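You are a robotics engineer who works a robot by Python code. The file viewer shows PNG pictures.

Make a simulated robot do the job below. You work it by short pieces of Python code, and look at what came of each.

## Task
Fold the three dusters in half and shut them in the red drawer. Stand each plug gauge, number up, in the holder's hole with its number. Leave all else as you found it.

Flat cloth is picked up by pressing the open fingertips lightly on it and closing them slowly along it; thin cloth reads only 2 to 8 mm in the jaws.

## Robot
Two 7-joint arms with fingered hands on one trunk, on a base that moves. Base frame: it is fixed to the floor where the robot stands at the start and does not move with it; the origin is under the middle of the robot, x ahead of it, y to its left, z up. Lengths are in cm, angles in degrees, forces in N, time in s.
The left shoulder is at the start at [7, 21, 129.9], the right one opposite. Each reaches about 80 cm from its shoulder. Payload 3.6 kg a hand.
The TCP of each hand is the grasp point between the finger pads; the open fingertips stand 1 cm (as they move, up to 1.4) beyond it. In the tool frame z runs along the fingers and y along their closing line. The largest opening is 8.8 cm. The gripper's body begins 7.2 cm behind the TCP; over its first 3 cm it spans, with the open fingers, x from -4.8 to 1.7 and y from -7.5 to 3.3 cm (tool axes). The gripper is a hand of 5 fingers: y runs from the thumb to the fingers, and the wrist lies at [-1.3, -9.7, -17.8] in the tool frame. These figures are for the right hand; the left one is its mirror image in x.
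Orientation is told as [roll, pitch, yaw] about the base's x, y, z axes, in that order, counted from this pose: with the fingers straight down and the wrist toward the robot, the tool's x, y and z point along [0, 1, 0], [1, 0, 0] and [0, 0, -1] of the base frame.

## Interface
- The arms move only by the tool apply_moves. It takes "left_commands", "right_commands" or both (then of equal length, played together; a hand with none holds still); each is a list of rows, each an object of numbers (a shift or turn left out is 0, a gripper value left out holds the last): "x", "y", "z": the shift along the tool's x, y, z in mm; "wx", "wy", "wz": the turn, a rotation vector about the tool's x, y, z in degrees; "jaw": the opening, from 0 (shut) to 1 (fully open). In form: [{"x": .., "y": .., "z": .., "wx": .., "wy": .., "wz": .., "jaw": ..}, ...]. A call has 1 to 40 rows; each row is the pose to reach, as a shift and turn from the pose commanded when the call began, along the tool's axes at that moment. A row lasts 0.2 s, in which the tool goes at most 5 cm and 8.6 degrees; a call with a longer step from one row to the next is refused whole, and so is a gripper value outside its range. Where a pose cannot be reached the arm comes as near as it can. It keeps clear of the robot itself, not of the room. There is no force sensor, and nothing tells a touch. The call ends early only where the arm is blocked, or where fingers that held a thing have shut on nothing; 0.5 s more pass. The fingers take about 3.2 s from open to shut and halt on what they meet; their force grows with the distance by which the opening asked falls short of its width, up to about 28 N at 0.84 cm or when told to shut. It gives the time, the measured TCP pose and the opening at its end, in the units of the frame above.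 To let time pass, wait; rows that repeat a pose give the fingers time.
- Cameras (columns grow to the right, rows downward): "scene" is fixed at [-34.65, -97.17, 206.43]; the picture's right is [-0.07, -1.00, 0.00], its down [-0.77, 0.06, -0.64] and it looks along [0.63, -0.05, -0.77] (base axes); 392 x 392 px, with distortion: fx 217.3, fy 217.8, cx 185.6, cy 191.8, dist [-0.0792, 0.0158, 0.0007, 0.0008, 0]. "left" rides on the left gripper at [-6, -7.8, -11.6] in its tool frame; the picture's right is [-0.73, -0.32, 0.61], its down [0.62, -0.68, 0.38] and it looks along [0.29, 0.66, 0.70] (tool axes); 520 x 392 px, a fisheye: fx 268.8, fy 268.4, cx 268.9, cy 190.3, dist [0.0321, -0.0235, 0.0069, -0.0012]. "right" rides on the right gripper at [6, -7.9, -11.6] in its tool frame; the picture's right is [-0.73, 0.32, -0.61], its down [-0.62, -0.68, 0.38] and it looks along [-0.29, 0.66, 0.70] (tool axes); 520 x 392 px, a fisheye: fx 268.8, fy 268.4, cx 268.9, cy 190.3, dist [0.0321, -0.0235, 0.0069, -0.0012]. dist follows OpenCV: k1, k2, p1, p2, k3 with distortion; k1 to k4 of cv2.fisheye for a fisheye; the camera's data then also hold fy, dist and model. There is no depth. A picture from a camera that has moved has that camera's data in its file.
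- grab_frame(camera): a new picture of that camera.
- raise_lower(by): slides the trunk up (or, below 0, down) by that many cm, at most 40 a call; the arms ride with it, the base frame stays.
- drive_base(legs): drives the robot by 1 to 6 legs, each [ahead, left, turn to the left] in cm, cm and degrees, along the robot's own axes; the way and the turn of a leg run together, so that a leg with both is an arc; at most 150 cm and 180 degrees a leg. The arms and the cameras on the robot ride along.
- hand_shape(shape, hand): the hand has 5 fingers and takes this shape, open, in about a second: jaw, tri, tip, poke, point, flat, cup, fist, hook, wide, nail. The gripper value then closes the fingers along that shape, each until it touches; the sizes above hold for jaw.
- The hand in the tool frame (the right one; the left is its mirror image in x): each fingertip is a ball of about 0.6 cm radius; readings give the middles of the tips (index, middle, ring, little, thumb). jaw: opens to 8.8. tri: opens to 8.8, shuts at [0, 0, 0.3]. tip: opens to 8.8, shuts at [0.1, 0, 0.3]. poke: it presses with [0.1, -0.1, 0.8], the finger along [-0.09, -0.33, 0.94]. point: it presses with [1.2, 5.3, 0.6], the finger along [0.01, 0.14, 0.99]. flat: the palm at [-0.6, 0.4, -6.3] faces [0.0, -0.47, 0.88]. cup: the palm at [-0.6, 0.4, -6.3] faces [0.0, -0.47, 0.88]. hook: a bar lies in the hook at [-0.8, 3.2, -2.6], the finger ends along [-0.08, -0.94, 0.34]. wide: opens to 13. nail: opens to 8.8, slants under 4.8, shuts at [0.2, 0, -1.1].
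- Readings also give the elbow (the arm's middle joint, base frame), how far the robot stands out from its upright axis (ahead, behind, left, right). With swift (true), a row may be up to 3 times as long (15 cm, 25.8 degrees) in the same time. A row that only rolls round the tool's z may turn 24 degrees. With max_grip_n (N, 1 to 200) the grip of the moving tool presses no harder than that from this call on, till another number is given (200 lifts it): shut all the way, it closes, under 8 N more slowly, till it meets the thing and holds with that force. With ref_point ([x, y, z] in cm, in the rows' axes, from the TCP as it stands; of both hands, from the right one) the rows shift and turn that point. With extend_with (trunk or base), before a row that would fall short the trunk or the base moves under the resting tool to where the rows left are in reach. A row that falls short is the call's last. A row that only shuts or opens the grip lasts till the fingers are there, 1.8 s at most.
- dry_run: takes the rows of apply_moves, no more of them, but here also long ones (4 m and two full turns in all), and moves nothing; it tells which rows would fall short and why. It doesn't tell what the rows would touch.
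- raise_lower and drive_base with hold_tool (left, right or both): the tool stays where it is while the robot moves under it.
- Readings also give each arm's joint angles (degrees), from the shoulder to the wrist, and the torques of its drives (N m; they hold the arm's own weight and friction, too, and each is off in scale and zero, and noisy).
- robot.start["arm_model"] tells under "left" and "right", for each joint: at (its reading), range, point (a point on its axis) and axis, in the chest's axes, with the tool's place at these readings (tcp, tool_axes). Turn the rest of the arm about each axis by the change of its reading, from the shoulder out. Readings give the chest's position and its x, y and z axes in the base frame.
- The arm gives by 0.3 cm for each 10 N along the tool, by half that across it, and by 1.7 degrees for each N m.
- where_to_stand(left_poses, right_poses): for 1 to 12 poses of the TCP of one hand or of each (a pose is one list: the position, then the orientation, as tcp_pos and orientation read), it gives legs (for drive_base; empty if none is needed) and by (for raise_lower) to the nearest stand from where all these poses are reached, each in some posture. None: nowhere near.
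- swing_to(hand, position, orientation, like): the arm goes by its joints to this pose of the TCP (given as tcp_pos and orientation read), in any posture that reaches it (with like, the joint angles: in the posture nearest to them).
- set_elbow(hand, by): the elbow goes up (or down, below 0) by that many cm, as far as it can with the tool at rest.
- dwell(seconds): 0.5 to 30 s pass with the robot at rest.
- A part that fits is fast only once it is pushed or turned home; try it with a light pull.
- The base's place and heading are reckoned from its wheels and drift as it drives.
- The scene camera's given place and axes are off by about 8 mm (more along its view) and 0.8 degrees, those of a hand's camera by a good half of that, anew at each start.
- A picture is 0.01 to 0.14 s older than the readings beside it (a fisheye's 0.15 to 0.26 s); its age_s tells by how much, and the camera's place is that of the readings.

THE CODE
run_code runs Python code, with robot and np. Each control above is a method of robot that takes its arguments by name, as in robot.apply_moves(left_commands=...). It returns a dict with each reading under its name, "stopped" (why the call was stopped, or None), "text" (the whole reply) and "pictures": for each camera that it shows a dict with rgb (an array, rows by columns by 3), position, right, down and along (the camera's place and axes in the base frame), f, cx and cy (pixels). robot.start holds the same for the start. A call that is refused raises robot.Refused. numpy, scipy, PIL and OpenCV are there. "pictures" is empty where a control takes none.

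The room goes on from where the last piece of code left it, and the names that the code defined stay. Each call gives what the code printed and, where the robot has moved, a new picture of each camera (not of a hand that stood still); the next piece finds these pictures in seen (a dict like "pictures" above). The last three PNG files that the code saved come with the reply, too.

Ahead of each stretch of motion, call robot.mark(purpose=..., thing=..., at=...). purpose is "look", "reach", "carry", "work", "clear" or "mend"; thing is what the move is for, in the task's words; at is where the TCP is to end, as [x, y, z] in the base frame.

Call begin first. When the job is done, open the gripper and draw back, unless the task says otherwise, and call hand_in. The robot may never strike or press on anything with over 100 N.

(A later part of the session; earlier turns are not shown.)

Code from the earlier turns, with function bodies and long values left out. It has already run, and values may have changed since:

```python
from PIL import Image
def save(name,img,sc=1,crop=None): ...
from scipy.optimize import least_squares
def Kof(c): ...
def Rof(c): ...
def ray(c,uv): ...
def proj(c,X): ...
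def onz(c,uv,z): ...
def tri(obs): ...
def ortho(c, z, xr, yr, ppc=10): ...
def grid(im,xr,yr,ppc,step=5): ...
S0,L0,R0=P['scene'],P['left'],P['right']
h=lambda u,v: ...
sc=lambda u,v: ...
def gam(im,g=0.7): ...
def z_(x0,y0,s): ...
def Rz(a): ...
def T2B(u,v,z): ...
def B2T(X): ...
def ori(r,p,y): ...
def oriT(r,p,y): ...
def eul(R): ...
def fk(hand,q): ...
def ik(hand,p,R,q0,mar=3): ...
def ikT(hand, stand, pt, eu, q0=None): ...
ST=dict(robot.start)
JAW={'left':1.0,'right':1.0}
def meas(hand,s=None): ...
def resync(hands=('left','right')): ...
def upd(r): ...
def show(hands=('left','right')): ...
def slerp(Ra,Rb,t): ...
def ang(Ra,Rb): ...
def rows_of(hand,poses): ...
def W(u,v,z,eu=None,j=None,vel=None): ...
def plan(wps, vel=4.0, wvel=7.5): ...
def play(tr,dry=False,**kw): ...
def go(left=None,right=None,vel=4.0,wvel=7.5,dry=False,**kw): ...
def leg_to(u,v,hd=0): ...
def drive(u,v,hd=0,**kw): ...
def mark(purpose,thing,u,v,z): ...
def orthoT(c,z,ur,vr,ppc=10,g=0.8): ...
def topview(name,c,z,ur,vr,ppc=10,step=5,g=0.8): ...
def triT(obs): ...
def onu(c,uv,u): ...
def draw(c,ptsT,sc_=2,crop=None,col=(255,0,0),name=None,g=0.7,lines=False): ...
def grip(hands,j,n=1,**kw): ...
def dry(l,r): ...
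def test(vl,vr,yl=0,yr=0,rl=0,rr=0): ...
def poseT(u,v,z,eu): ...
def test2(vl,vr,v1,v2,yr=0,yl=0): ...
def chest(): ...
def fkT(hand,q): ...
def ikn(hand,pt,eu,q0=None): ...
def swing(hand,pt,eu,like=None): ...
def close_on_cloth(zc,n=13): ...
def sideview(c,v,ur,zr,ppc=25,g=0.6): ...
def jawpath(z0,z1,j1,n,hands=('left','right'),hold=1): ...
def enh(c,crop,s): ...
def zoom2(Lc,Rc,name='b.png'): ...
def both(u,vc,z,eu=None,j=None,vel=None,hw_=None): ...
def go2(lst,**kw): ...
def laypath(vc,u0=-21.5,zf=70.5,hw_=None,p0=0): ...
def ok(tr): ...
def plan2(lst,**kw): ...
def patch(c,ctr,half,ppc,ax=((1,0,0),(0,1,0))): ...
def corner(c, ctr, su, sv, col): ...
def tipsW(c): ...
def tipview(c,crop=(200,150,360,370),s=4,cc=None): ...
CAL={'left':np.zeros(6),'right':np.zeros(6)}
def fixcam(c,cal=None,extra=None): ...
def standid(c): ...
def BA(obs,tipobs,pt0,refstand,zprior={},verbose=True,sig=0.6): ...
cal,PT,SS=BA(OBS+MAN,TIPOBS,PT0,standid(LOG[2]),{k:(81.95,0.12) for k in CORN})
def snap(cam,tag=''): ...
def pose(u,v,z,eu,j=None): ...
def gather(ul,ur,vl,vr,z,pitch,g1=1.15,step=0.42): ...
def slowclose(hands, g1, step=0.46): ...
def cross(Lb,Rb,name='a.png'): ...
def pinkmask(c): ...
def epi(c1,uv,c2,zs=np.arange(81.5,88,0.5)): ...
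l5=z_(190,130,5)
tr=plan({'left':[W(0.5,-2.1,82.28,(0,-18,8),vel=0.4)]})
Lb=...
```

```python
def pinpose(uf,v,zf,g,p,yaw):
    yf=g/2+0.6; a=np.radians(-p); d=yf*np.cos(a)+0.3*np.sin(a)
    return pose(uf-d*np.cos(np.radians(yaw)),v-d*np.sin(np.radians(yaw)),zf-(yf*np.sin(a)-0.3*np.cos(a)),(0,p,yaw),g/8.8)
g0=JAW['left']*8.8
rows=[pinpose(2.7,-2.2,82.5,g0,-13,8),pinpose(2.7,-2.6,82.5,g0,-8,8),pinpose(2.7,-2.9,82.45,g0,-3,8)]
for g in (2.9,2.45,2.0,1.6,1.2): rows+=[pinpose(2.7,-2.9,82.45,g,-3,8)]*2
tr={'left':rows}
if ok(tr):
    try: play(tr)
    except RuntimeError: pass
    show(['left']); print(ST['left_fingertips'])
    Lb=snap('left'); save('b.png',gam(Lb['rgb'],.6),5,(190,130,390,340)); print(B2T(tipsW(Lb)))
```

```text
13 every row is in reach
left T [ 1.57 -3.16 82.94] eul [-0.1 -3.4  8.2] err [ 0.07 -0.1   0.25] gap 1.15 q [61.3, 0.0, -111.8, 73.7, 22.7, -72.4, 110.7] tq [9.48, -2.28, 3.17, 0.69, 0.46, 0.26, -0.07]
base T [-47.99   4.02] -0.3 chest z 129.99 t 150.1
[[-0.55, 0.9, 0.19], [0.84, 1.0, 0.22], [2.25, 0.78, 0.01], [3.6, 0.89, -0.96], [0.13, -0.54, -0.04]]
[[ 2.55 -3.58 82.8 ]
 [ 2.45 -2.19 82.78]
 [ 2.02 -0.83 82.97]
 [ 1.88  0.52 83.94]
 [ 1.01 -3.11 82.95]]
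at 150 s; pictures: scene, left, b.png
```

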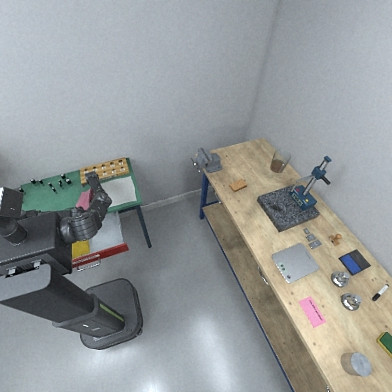

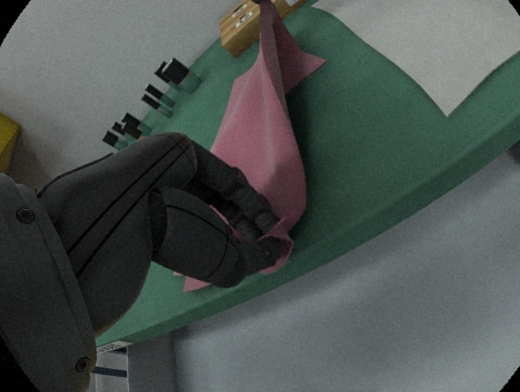

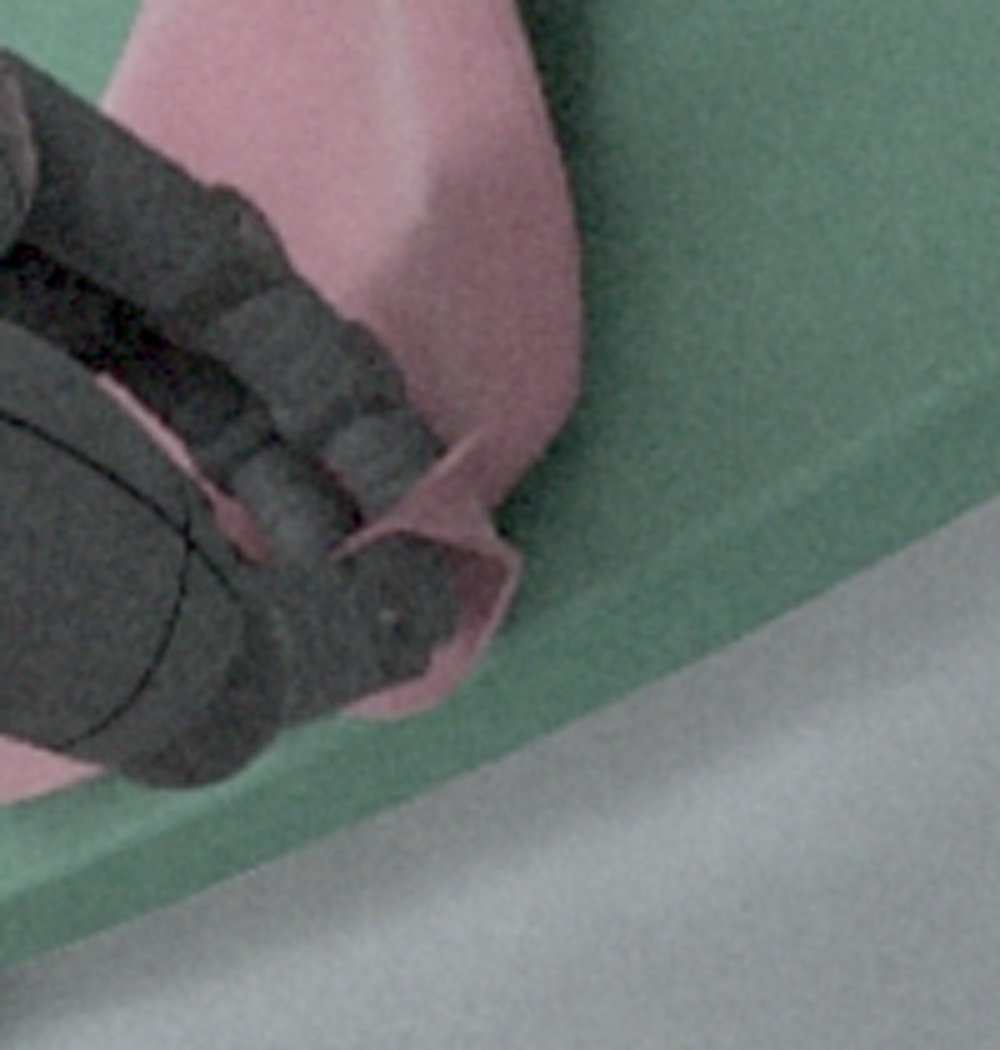

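```python
try:
    play({'left':[pose(1.7,-3.1,82.9,(0,-3,8),0.8/8.8),pose(1.8,-3.1,83.05,(0,-3,8),0.15/8.8),pose(1.8,-3.1,83.1,(0,-3,8),0.15/8.8)]},max_grip_n=12)
    print(ST['left_fingertips'],ST['left_finger_gap'])
    go([W(3,-2,86.5,vel=1.0)],[W(21.3,-11.5,88.8)])
except RuntimeError: pass
show(); print(ST['left_fingertips'],ST['right_fingertips'])
Lb=snap('left'); Rb=snap('right'); save('b.png',gam(Lb['rgb'],.6),3,(170,0,420,360)); save('a.png',gam(Rb['rgb'],.6),3,(0,100,340,392))
```

```text
[[-0.49, 0.92, 0.22], [0.89, 0.79, 0.21], [2.27, 0.67, -0.08], [3.61, 0.79, -1.09], [0.08, -0.3, 0.0]] 0.67
left T [ 3.   -2.13 86.44] eul [ 0.  -3.2  8.1] err [-0.   -0.13 -0.06] gap 0.67 q [66.3, 3.4, -110.4, 80.0, 26.4, -74.5, 109.0] tq [14.57, -1.62, 5.71, 1.2, -0.29, -0.24, -0.04]
right T [ 21.25 -11.55  88.77] eul [-0.1 -2.9 19.9] err [-0.05 -0.05 -0.03] gap 0.16 q [47.8, 12.6, -37.4, 46.5, 38.2, -45.0, -5.8] tq [14.8, 0.96, 2.81, 4.01, 0.09, 0.54, 0.0]
base T [-47.99   4.02] -0.3 chest z 129.86 t 152.5
[[-0.49, 0.92, 0.22], [0.89, 0.79, 0.21], [2.27, 0.54, 0.03], [3.61, 0.71, -1.03], [0.09, -0.24, 0.04]] [[0.51, 0.78, 0.22], [-0.94, 0.77, 0.39], [-2.31, 0.18, -0.01], [-3.55, 0.24, -1.01], [0.04, -0.6, 0.19]]
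at 153 s; pictures: scene, right, left, b.png, a.png
```

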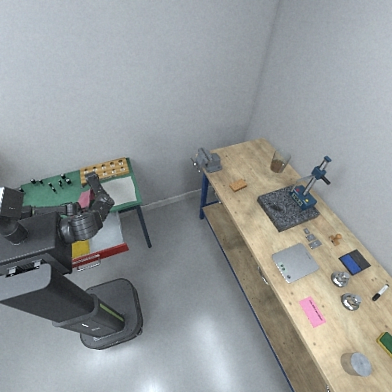

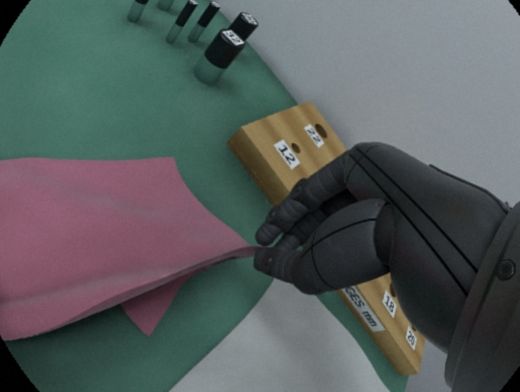

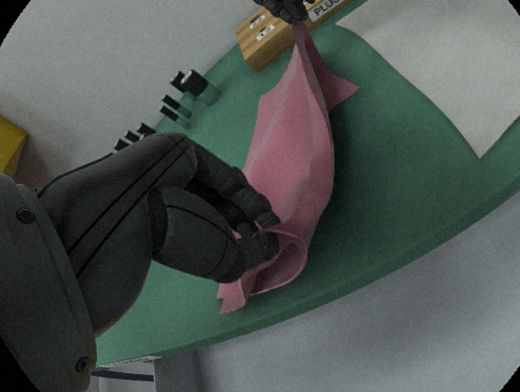

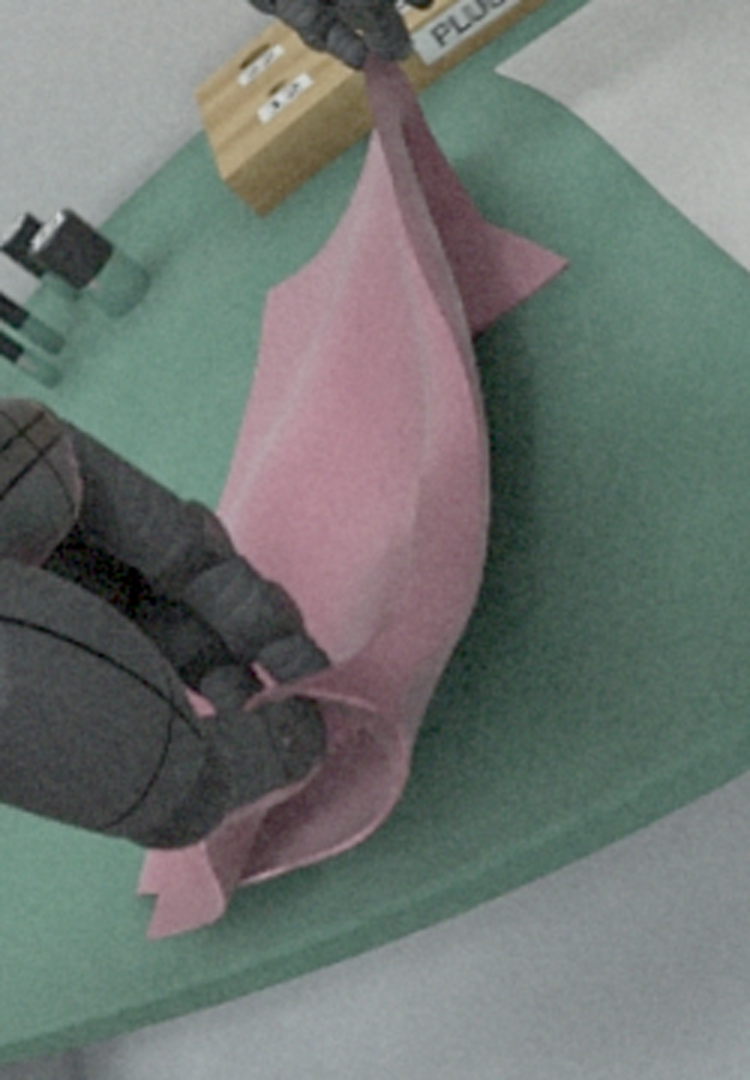

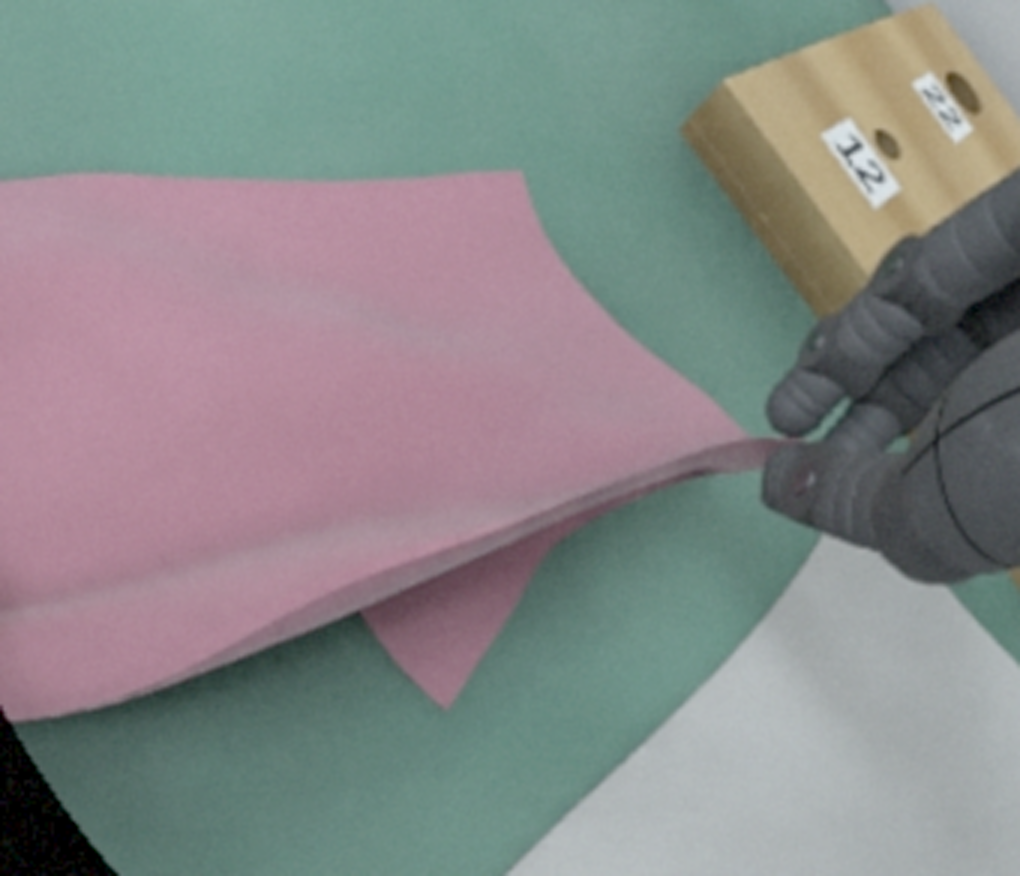

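```python
def pair(uc,vc,hd,d,zl,zr,eul_l,eul_r,vel=None):
    e=np.array([np.cos(np.radians(hd)),np.sin(np.radians(hd))])*d/2
    return W(uc-e[0],vc-e[1],zl,eul_l,None,vel),W(uc+e[0],vc+e[1],zr,eul_r,None,vel)
path=[pair(12,-5.5,-35,20.8,92,92.5,(0,-4,6),(0,-5,17),1.2),pair(12,-3.5,-60,21,97,97,(0,-7,3),(0,-9,9),1.3),pair(10,-2,-90,21.2,99.5,99.5,(0,-10,0),(0,-12,0),1.3)]
tr=plan2(path)
if ok(tr):
    mark('mend','pink duster',10,8.6,99.5)
    try: play(tr)
    except RuntimeError: pass
    show(); print(ST['left_fingertips'],ST['right_fingertips'])
    Lb=snap('left'); Rb=snap('right'); save('b.png',gam(Lb['rgb'],.6),3,(200,0,520,360)); save('a.png',gam(Rb['rgb'],.6),3,(0,0,320,360))
    save('c.png',gam(snap('scene')['rgb']),10,(30,160,130,250))
```

```text
18 every row is in reach
left T [ 9.99  8.5  99.44] eul [-0.1 -9.9 -0.1] err [-0.01 -0.1  -0.06] gap 0.67 q [88.2, 24.8, -114.5, 100.2, 31.2, -64.7, 101.0] tq [15.95, 0.1, 6.36, 0.03, -0.43, -0.05, -0.04]
right T [  9.9  -12.62  99.52] eul [ -0.  -12.   -0.1] err [-0.1  -0.02  0.02] gap 0.06 q [26.1, 26.8, -32.1, 107.3, 8.9, -73.3, 37.3] tq [9.65, 2.02, 3.57, 4.13, -0.39, 0.46, 0.05]
base T [-47.99   4.02] -0.3 chest z 129.92 t 159.9
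[[-0.49, 0.92, 0.22], [0.89, 0.79, 0.21], [2.27, 0.54, 0.03], [3.61, 0.71, -1.03], [0.09, -0.24, 0.04]] [[0.51, 0.78, 0.22], [-0.94, 0.77, 0.39], [-2.39, 0.62, 0.0], [-3.54, 0.97, -1.0], [0.02, -0.82, 0.29]]
at 161 s; pictures: scene, right, left, b.png, a.png, c.png
```

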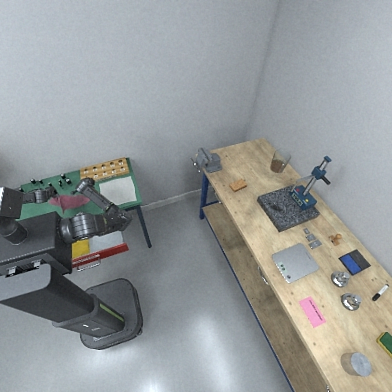

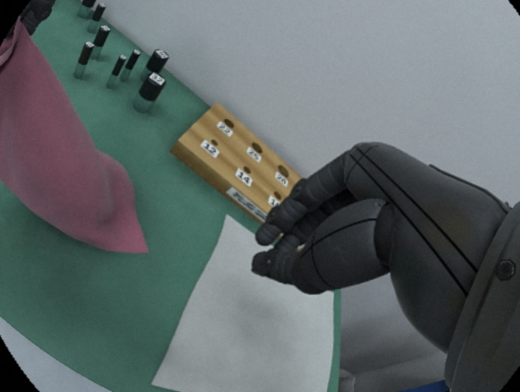

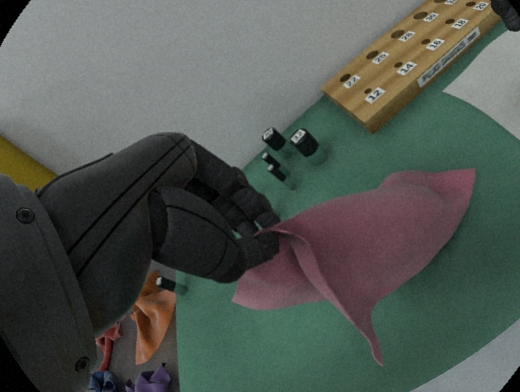

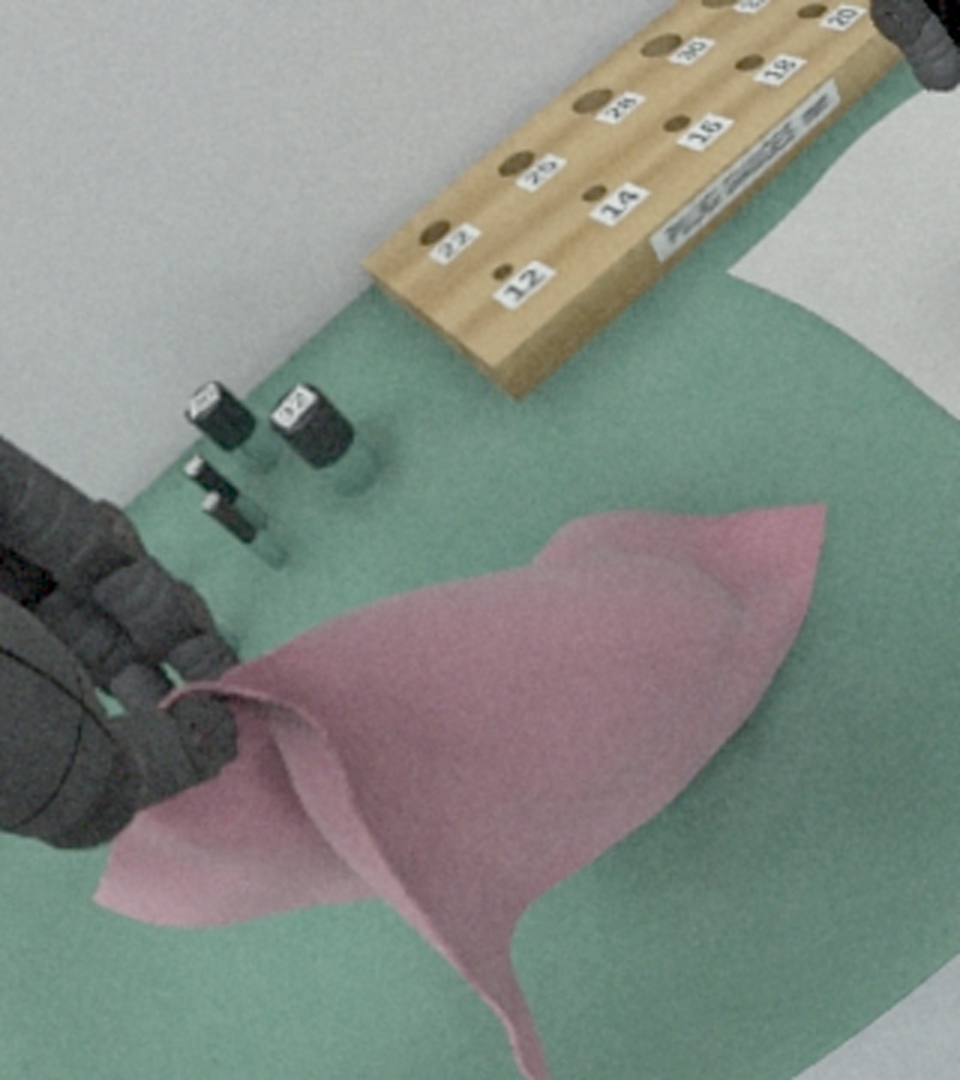

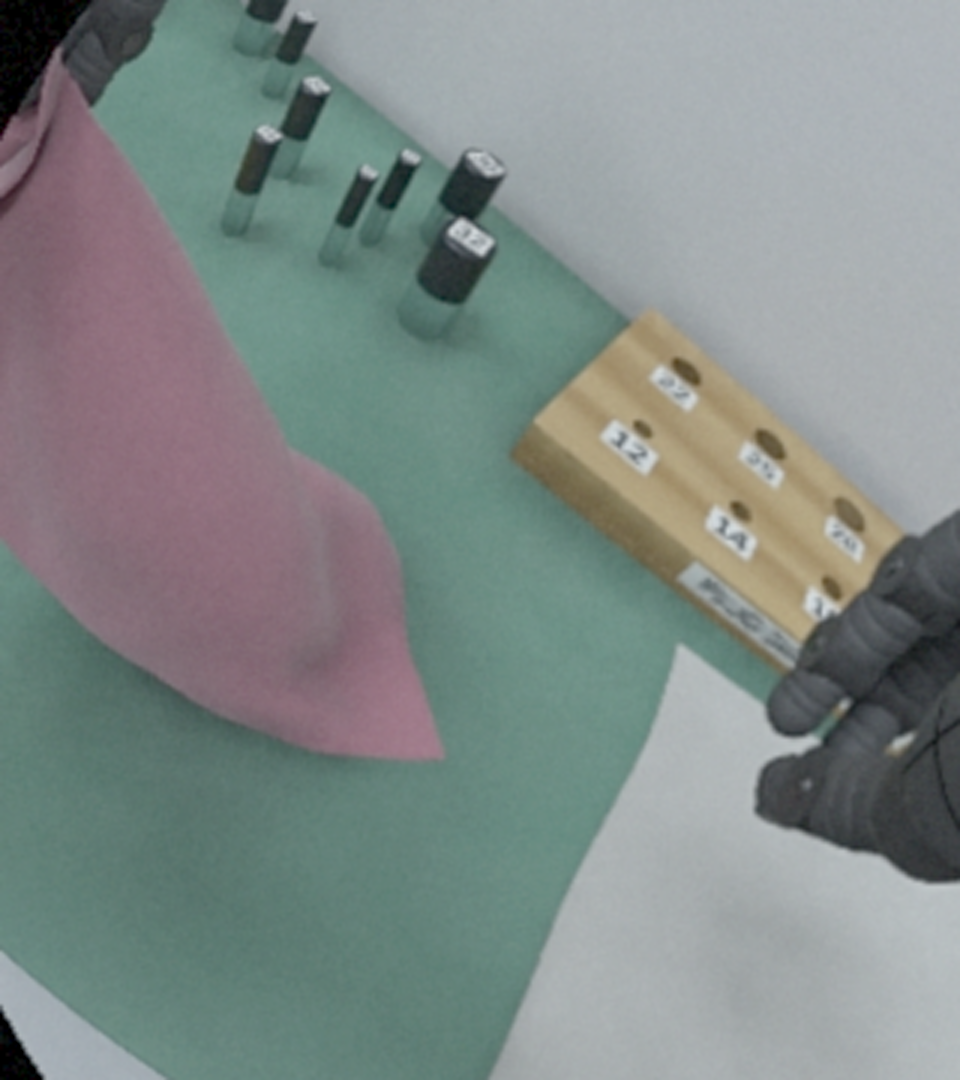

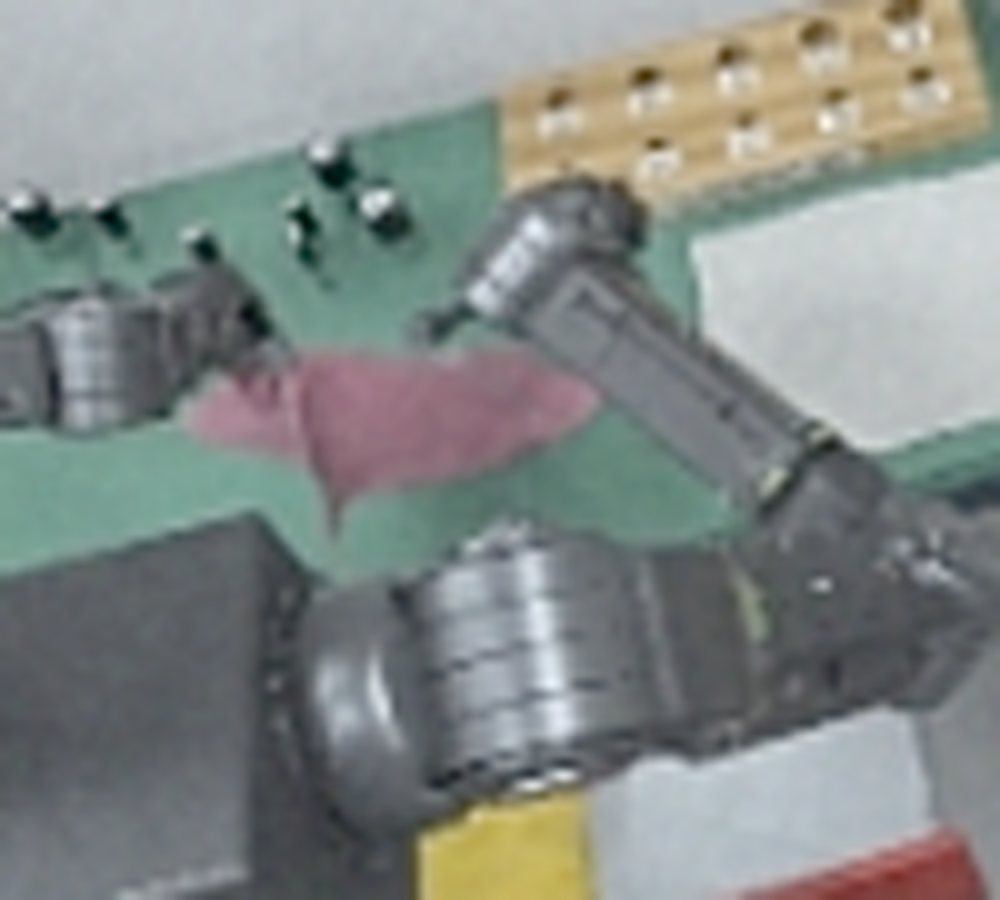

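```python
# correct the scene camera from the dusters' corners at the start
sp=[('pNL',sc(362,492)),('pNR',sc(580,430)),('pFL',sc(367,326)),('pFR',sc(567,277)),('yNR',sc(330,503)),('yNL',sc(104,564)),('yFR',sc(335,338)),('wFL',sc(594,262)),('wNL',sc(612,420)),('wNR',sc(822,361)),('wFR',sc(785,217))]
Sr=dict(S0); Sr['cam']='scene'
f=lambda x: np.r_[np.concatenate([proj(fixcam(Sr,x),T2B(*PT[n]))[0]-uv for n,uv in sp])/0.4,x[:3]/.8,x[3:]/.8]
o=least_squares(f,np.zeros(6)); print(o.x,o.fun[:22].std()*.4); CAL['scene']=o.x
Sx=fixcam(snap('scene'))
s10=z_(30,160,10)
print('B',triT([(Lb,(381.5,364)),(Sx,s10(333,550))]))
print('A',triT([(Lb,(231.5,299.5)),(Sx,s10(180,410))]))
print('D',triT([(Lb,(475,168)),(Rb,(147.5,252.5))]))
print('notch',triT([(Lb,(371,312)),(Sx,s10(345,500))]))
print(B2T(Lb['position']),B2T(Rb['position']))
save('a.png',gam(Lb['rgb'],.6),5,(220,200,420,392))
```

```text
[-0.61 -0.3  -0.49  0.52  0.61 -0.93] 0.2766375093729915
B (array([ 3.21,  9.25, 87.25]), array([ 0. , -0. , -0.1,  0. ]))
A (array([10.79, 15.41, 95.71]), array([-0. , -0. ,  0.2,  0.3]))
D (array([15.39, -8.71, 81.92]), array([ 0.5,  0.5,  0.4, -0.6]))
notch (array([ 7.91,  8.49, 86.47]), array([-0. ,  0. ,  0.3, -0.1]))
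[  0.41   2.42 109.24] [  0.14  -6.23 109.18]
at 164 s; pictures: a.png
```

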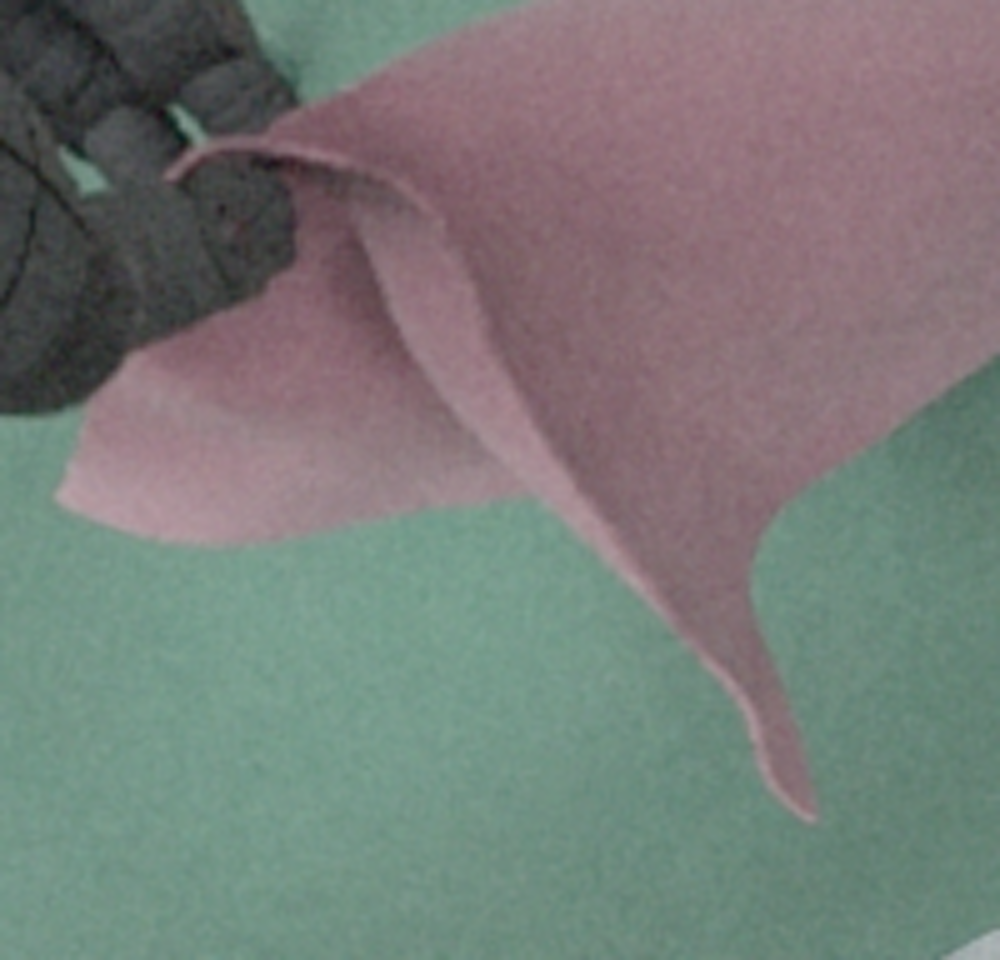

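```python
tr=plan({'left':[W(4,4,99,(0,-8,5),vel=1.4),W(-4,1,97,(0,-4,12),vel=1.4)],'right':[W(3,-19,97,(0,-12,0),0.25),W(-8,-21,91,(0,-10,0),0.42)]})
if ok(tr):
    mark('mend','pink duster',-4,1,97)
    try: play(tr)
    except RuntimeError: pass
    show(); print(ST['left_fingertips'])
    Lb=snap('left'); Rb=snap('right'); save('b.png',gam(Lb['rgb'],.6),3,(200,60,520,392)); save('a.png',gam(Rb['rgb'],.6),4,(0,0,260,230))
    Sx=fixcam(snap('scene')); save('c.png',gam(Sx['rgb']),10,(30,160,130,250))
```

```text
13 every row is in reach
left T [-3.98  0.77 96.98] eul [ 0.  -3.9 11.8] err [ 0.02 -0.23 -0.02] gap 0.67 q [97.8, 0.0, -127.9, 110.7, 49.2, -79.0, 137.6] tq [13.49, 0.75, 5.02, -0.45, -0.28, -0.4, -0.04]
right T [ -8.15 -21.07  91.01] eul [ -0. -10.   0.] err [-0.15 -0.07  0.01] gap 3.39 q [-17.0, 48.0, -19.1, 129.6, 1.0, -56.4, 49.8] tq [3.12, 5.83, 3.26, 3.89, -0.31, 0.35, -0.03]
base T [-47.99   4.02] -0.3 chest z 129.98 t 171.3
[[-0.49, 0.92, 0.22], [0.89, 0.79, 0.21], [2.27, 0.54, 0.03], [3.61, 0.71, -1.03], [0.09, -0.24, 0.04]]
at 172 s; pictures: scene, right, left, b.png, a.png, c.png
```

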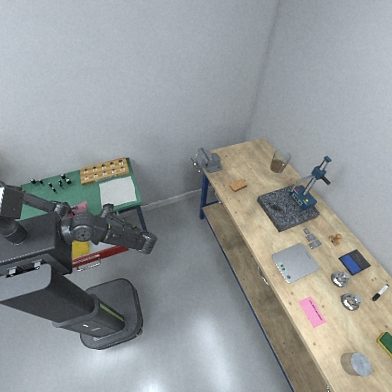

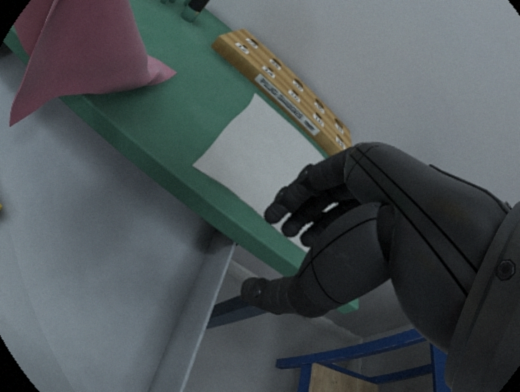

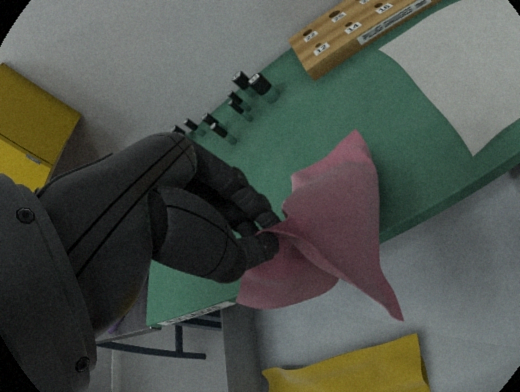

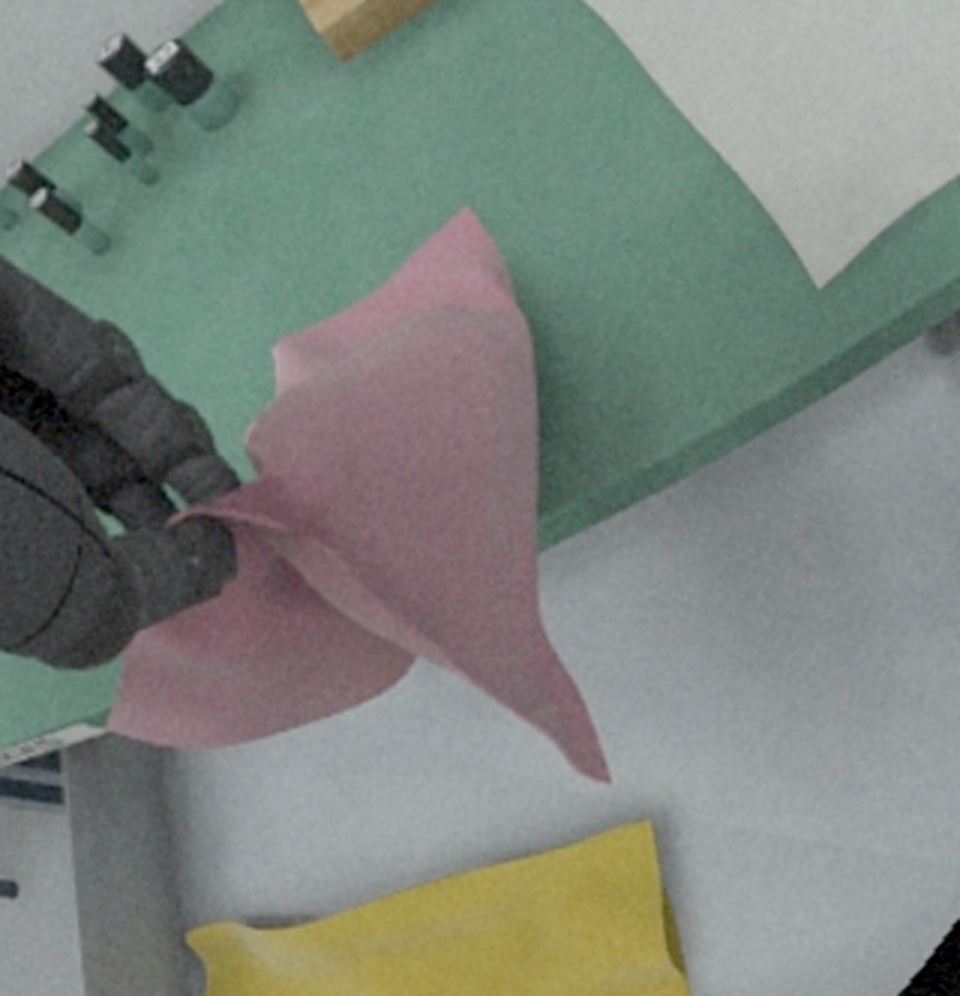

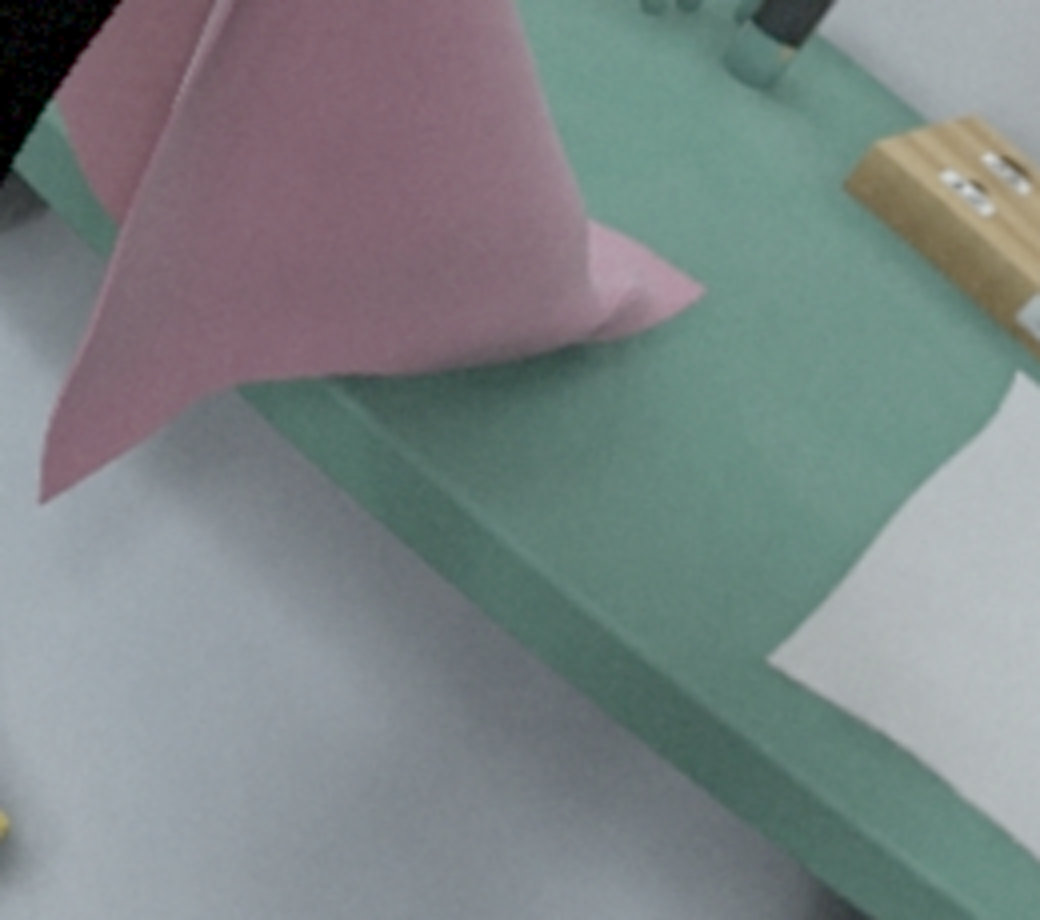

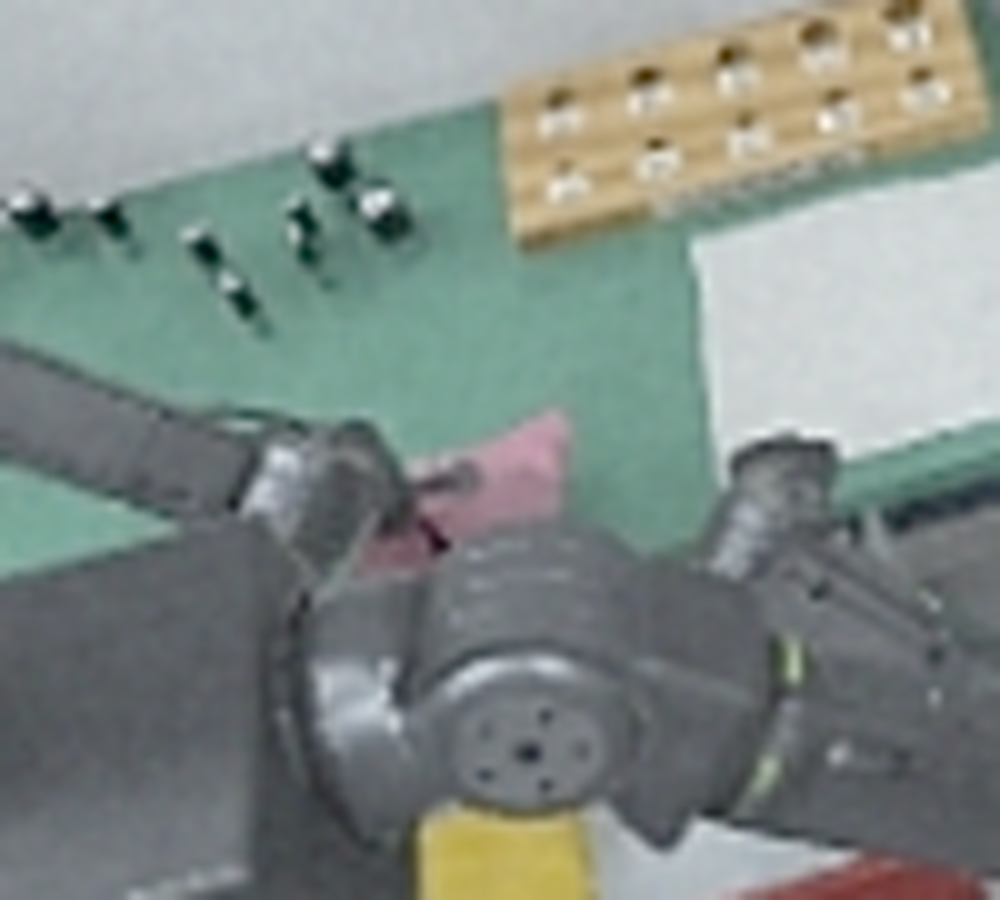

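```python
l3=z_(200,60,3); r4_=z_(0,0,4)
print('B',triT([(Lb,l3(611,783)),(Rb,r4_(40,505))])); print('D',triT([(Lb,l3(469,206)),(Rb,r4_(706,290))]))
def curve3(c1,pts1,c2,poly2):
    poly2=np.array(poly2,float); d=np.vstack([np.linspace(poly2[i],poly2[i+1],60) for i in range(len(poly2)-1)])
    for uv in pts1:
        ts=np.linspace(8,45,500); X=c1['position']+ts[:,None]*ray(c1,[uv])[0]; q=proj(c2,X)
        D=np.linalg.norm(q[:,None]-d[None],axis=2).min(1); k=D.argmin(); print(B2T(X[k]),round(D[k],1),end=' | ')
    print()
curve3(Lb,[l3(*p) for p in [(560,745),(500,700),(445,660),(400,610),(340,560)]],Rb,[r4_(*p) for p in [(40,505),(50,420),(90,325),(125,220),(175,100),(225,0)]])
curve3(Lb,[l3(*p) for p in [(590,720),(560,660),(540,600),(538,500),(535,400)]],Rb,[r4_(*p) for p in [(40,505),(140,440),(230,385),(330,375),(450,368),(580,343),(650,325),(706,290)]])
print(B2T(Lb['position']),B2T(Rb['position']),B2T(ST['left_elbow']))
```

```text
B (array([-9.05, -2.48, 84.52]), array([-0.1,  0.2,  0.2,  0. ]))
D (array([14.74, -5.09, 82.26]), array([-0.1,  0.3,  0.3,  0. ]))
[-7.98 -2.14 87.63] 0.1 | [-6.98 -1.8  90.41] 0.1 | [-6.23 -1.48 92.33] 0.1 | [-4.8  -0.8  92.35] 6.9 | [-2.31  1.03 90.87] 13.9 | 
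[-7.13 -2.42 84.48] 0.1 | [-4.99 -2.   83.93] 0.1 | [-2.9  -1.94 83.7 ] 0.2 | [ 0.57 -2.86 82.98] 0.2 | [ 4.31 -4.06 82.62] 0.2 | 
[-11.05  -6.97 107.73] [-17.54 -14.64 101.01] [ -9.82  22.2  132.4 ]
at 172 s; pictures: none, as the robot has not moved
```

```python
tr=plan({'left':[W(0.5,5,96,(0,-3,9),vel=1.4),W(0.5,12,91,(0,-4,4),vel=1.4),W(-1.8,18,84.5,(0,-8,0),vel=1.3)],'right':[W(-8,-18,91),W(-7,-13,90),W(-6,-9,89.5,(0,-15,0))]})
if ok(tr):
    mark('mend','pink duster',-1.8,18,84.5)
    try: play(tr)
    except RuntimeError: pass
    show(); print(ST['left_fingertips'])
    Lb=snap('left'); Rb=snap('right'); save('b.png',gam(Lb['rgb'],.6),3,(170,0,520,360)); save('a.png',gam(Rb['rgb'],.6),3,(0,0,330,300))
    a=topview(None,Lb,82.2,(-8,28),(-6,30),14); b=topview(None,Rb,82.2,(-8,28),(-6,30),14)
    Image.fromarray(np.hstack([a,b])).save('c.png')
```

```text
19 every row is in reach
left T [-1.81 17.87 84.47] eul [ 0.1 -7.9  0.1] err [-0.01 -0.13 -0.03] gap 0.67 q [68.9, 38.2, -124.1, 108.6, 1.4, -64.9, 115.9] tq [11.44, 1.26, 4.86, 1.29, -0.4, -0.2, -0.04]
right T [-6.11 -8.94 89.48] eul [ -0.1 -14.7  -0.1] err [-0.11  0.06 -0.02] gap 3.39 q [-7.5, 26.0, -34.9, 123.1, -19.9, -63.2, 48.1] tq [4.01, 1.48, 1.93, 5.09, -0.29, 0.4, -0.01]
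base T [-47.99   4.02] -0.3 chest z 129.89 t 176.8
[[-0.49, 0.92, 0.22], [0.89, 0.79, 0.21], [2.27, 0.54, 0.03], [3.61, 0.71, -1.03], [0.09, -0.24, 0.04]]
at 177 s; pictures: scene, right, left, b.png, a.png, c.png
```

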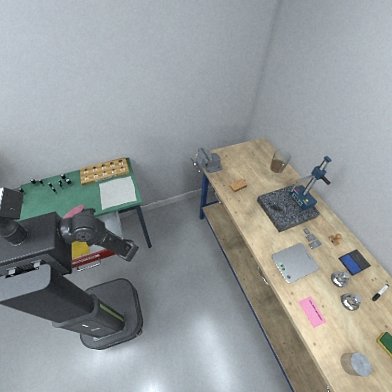

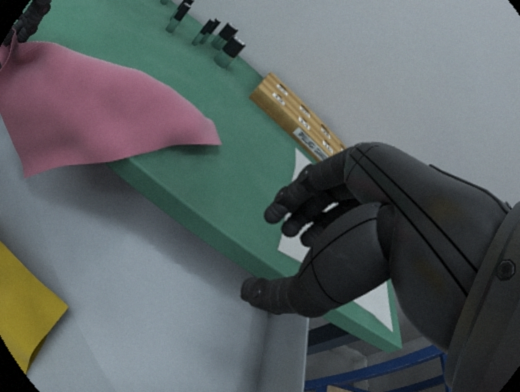

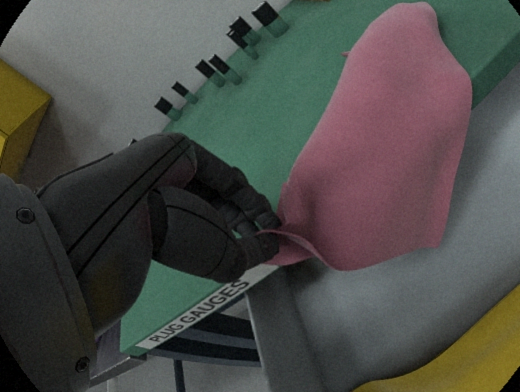

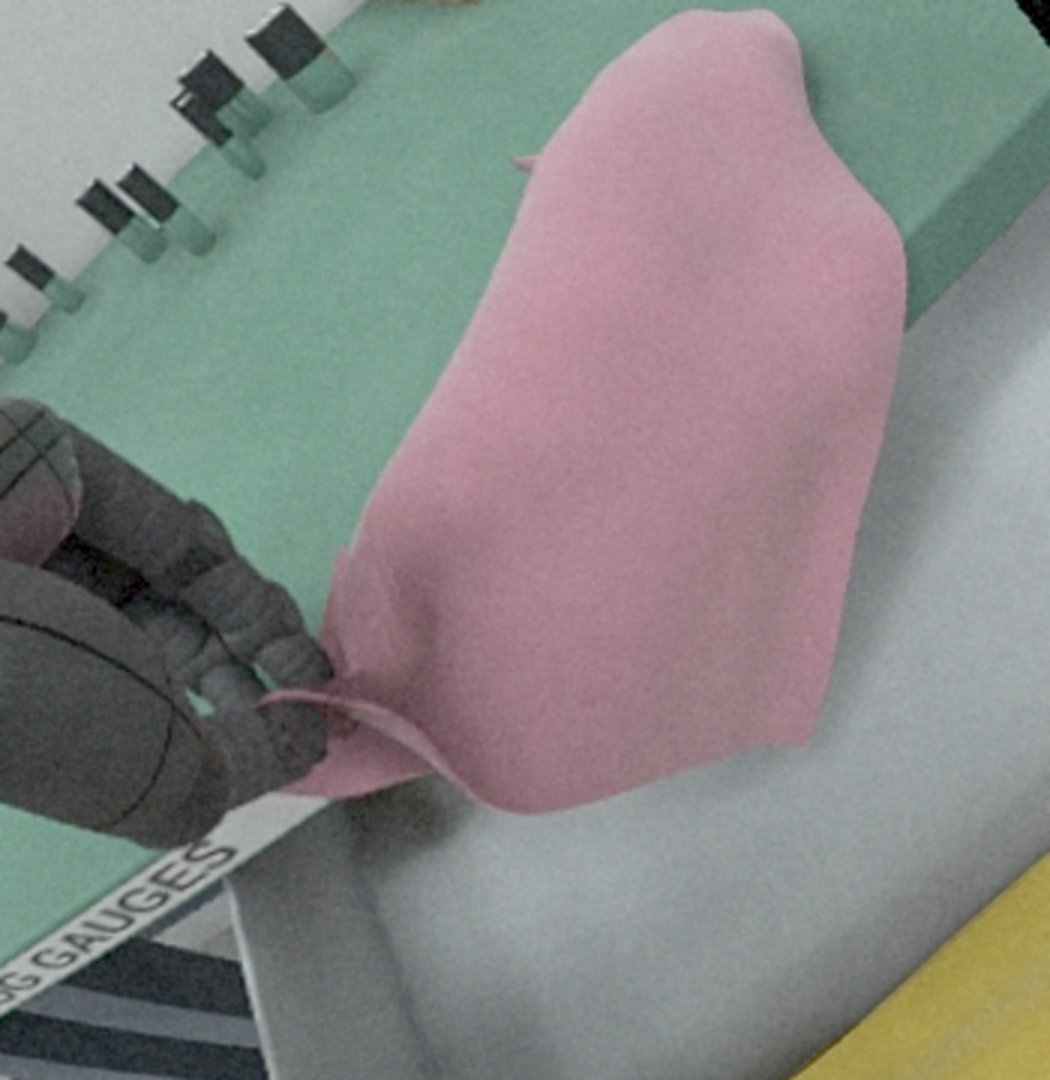

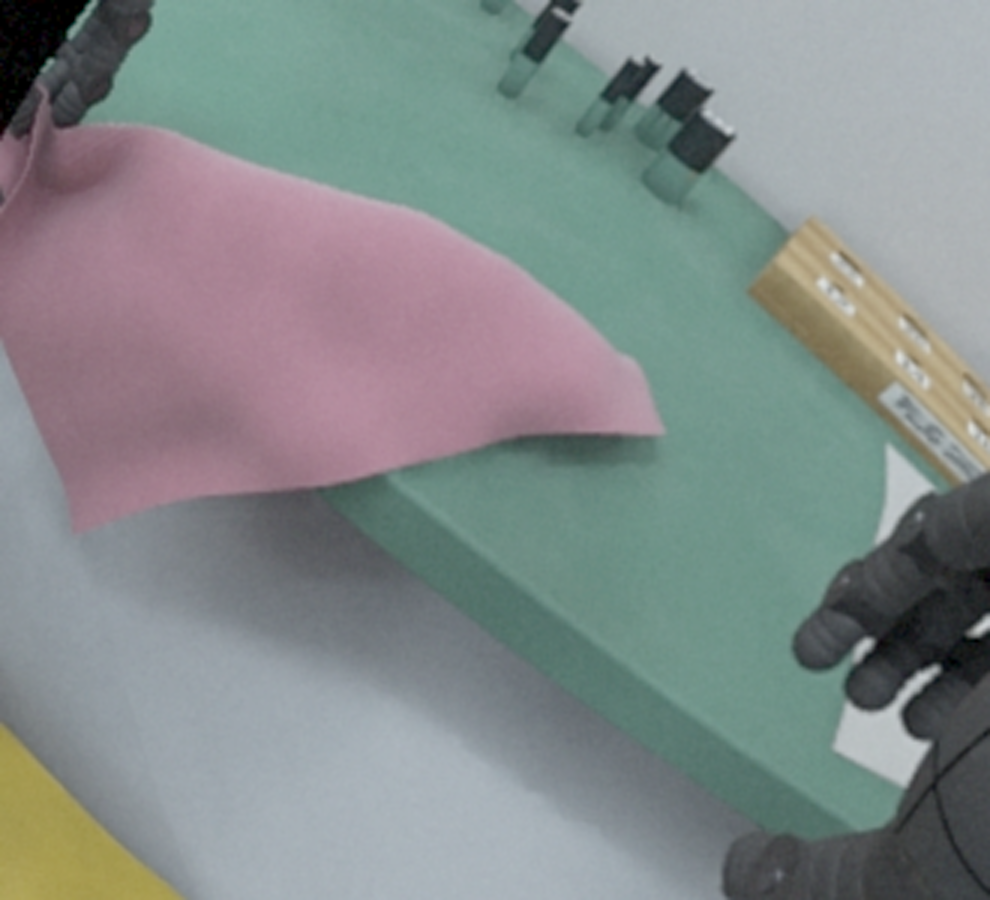

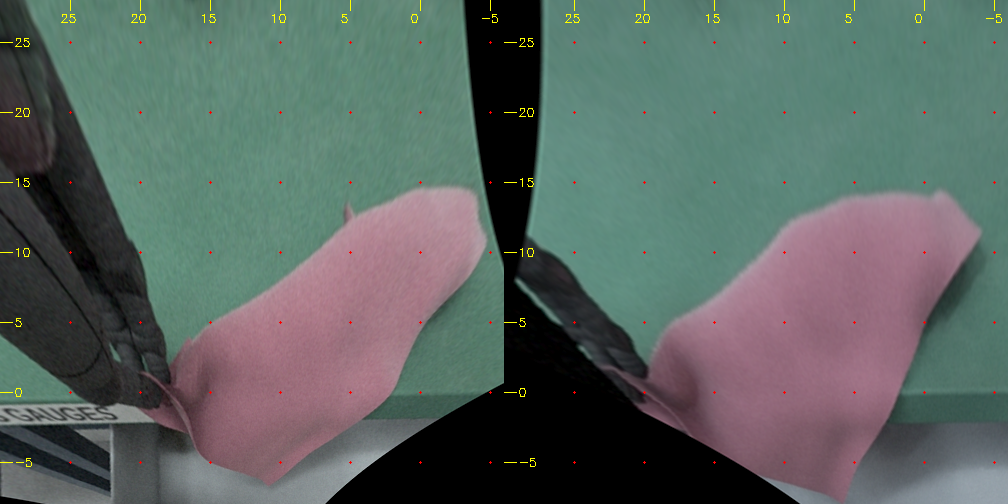

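```python
l3=z_(170,0,3); r3=z_(0,0,3)
print('B',triT([(Lb,l3(808,745)),(Rb,r3(77,533))]))
curve3(Lb,[l3(*p) for p in [(780,18),(800,50),(808,110),(830,160),(870,200),(900,240),(905,330)]],Rb,[r3(*p) for p in [(77,533),(200,497),(320,485),(400,468),(500,440),(560,432),(665,435)]])
curve3(Rb,[r3(665,435),r3(640,365),r3(615,352)],Lb,[l3(*p) for p in [(600,75),(650,30),(690,10),(730,12),(765,10),(790,25),(802,60)]])
print(B2T(Lb['position']),B2T(Rb['position']))
Sx=fixcam(snap('scene')); save('c.png',gam(Sx['rgb']),14,(50,185,100,230))
save('a.png',gam(Lb['rgb'],.6),8,(370,0,490,100))
```

```text
B (array([-3.61, 10.18, 73.48]), array([-0.3, -0.7, -1. ,  0.5]))
[ 8.04 -3.01 83.26] 0.1 | [ 6.05 -1.69 83.29] 0.2 | [ 4.92 -0.3  82.46] 0.2 | [ 3.53  0.63 81.92] 0.0 | [ 1.55  1.34 81.96] 0.1 | [ 0.12  1.96 81.89] 0.2 | [-0.86  3.24 80.76] 0.2 | 
[10.98 -4.14 82.43] 0.1 | [12.75 -1.56 83.09] 0.1 | [ 9.86 -0.65 84.37] 0.1 | 
[-11.02  11.71  94.57] [-16.29  -2.53  98.7 ]
at 177 s; pictures: c.png, a.png
```

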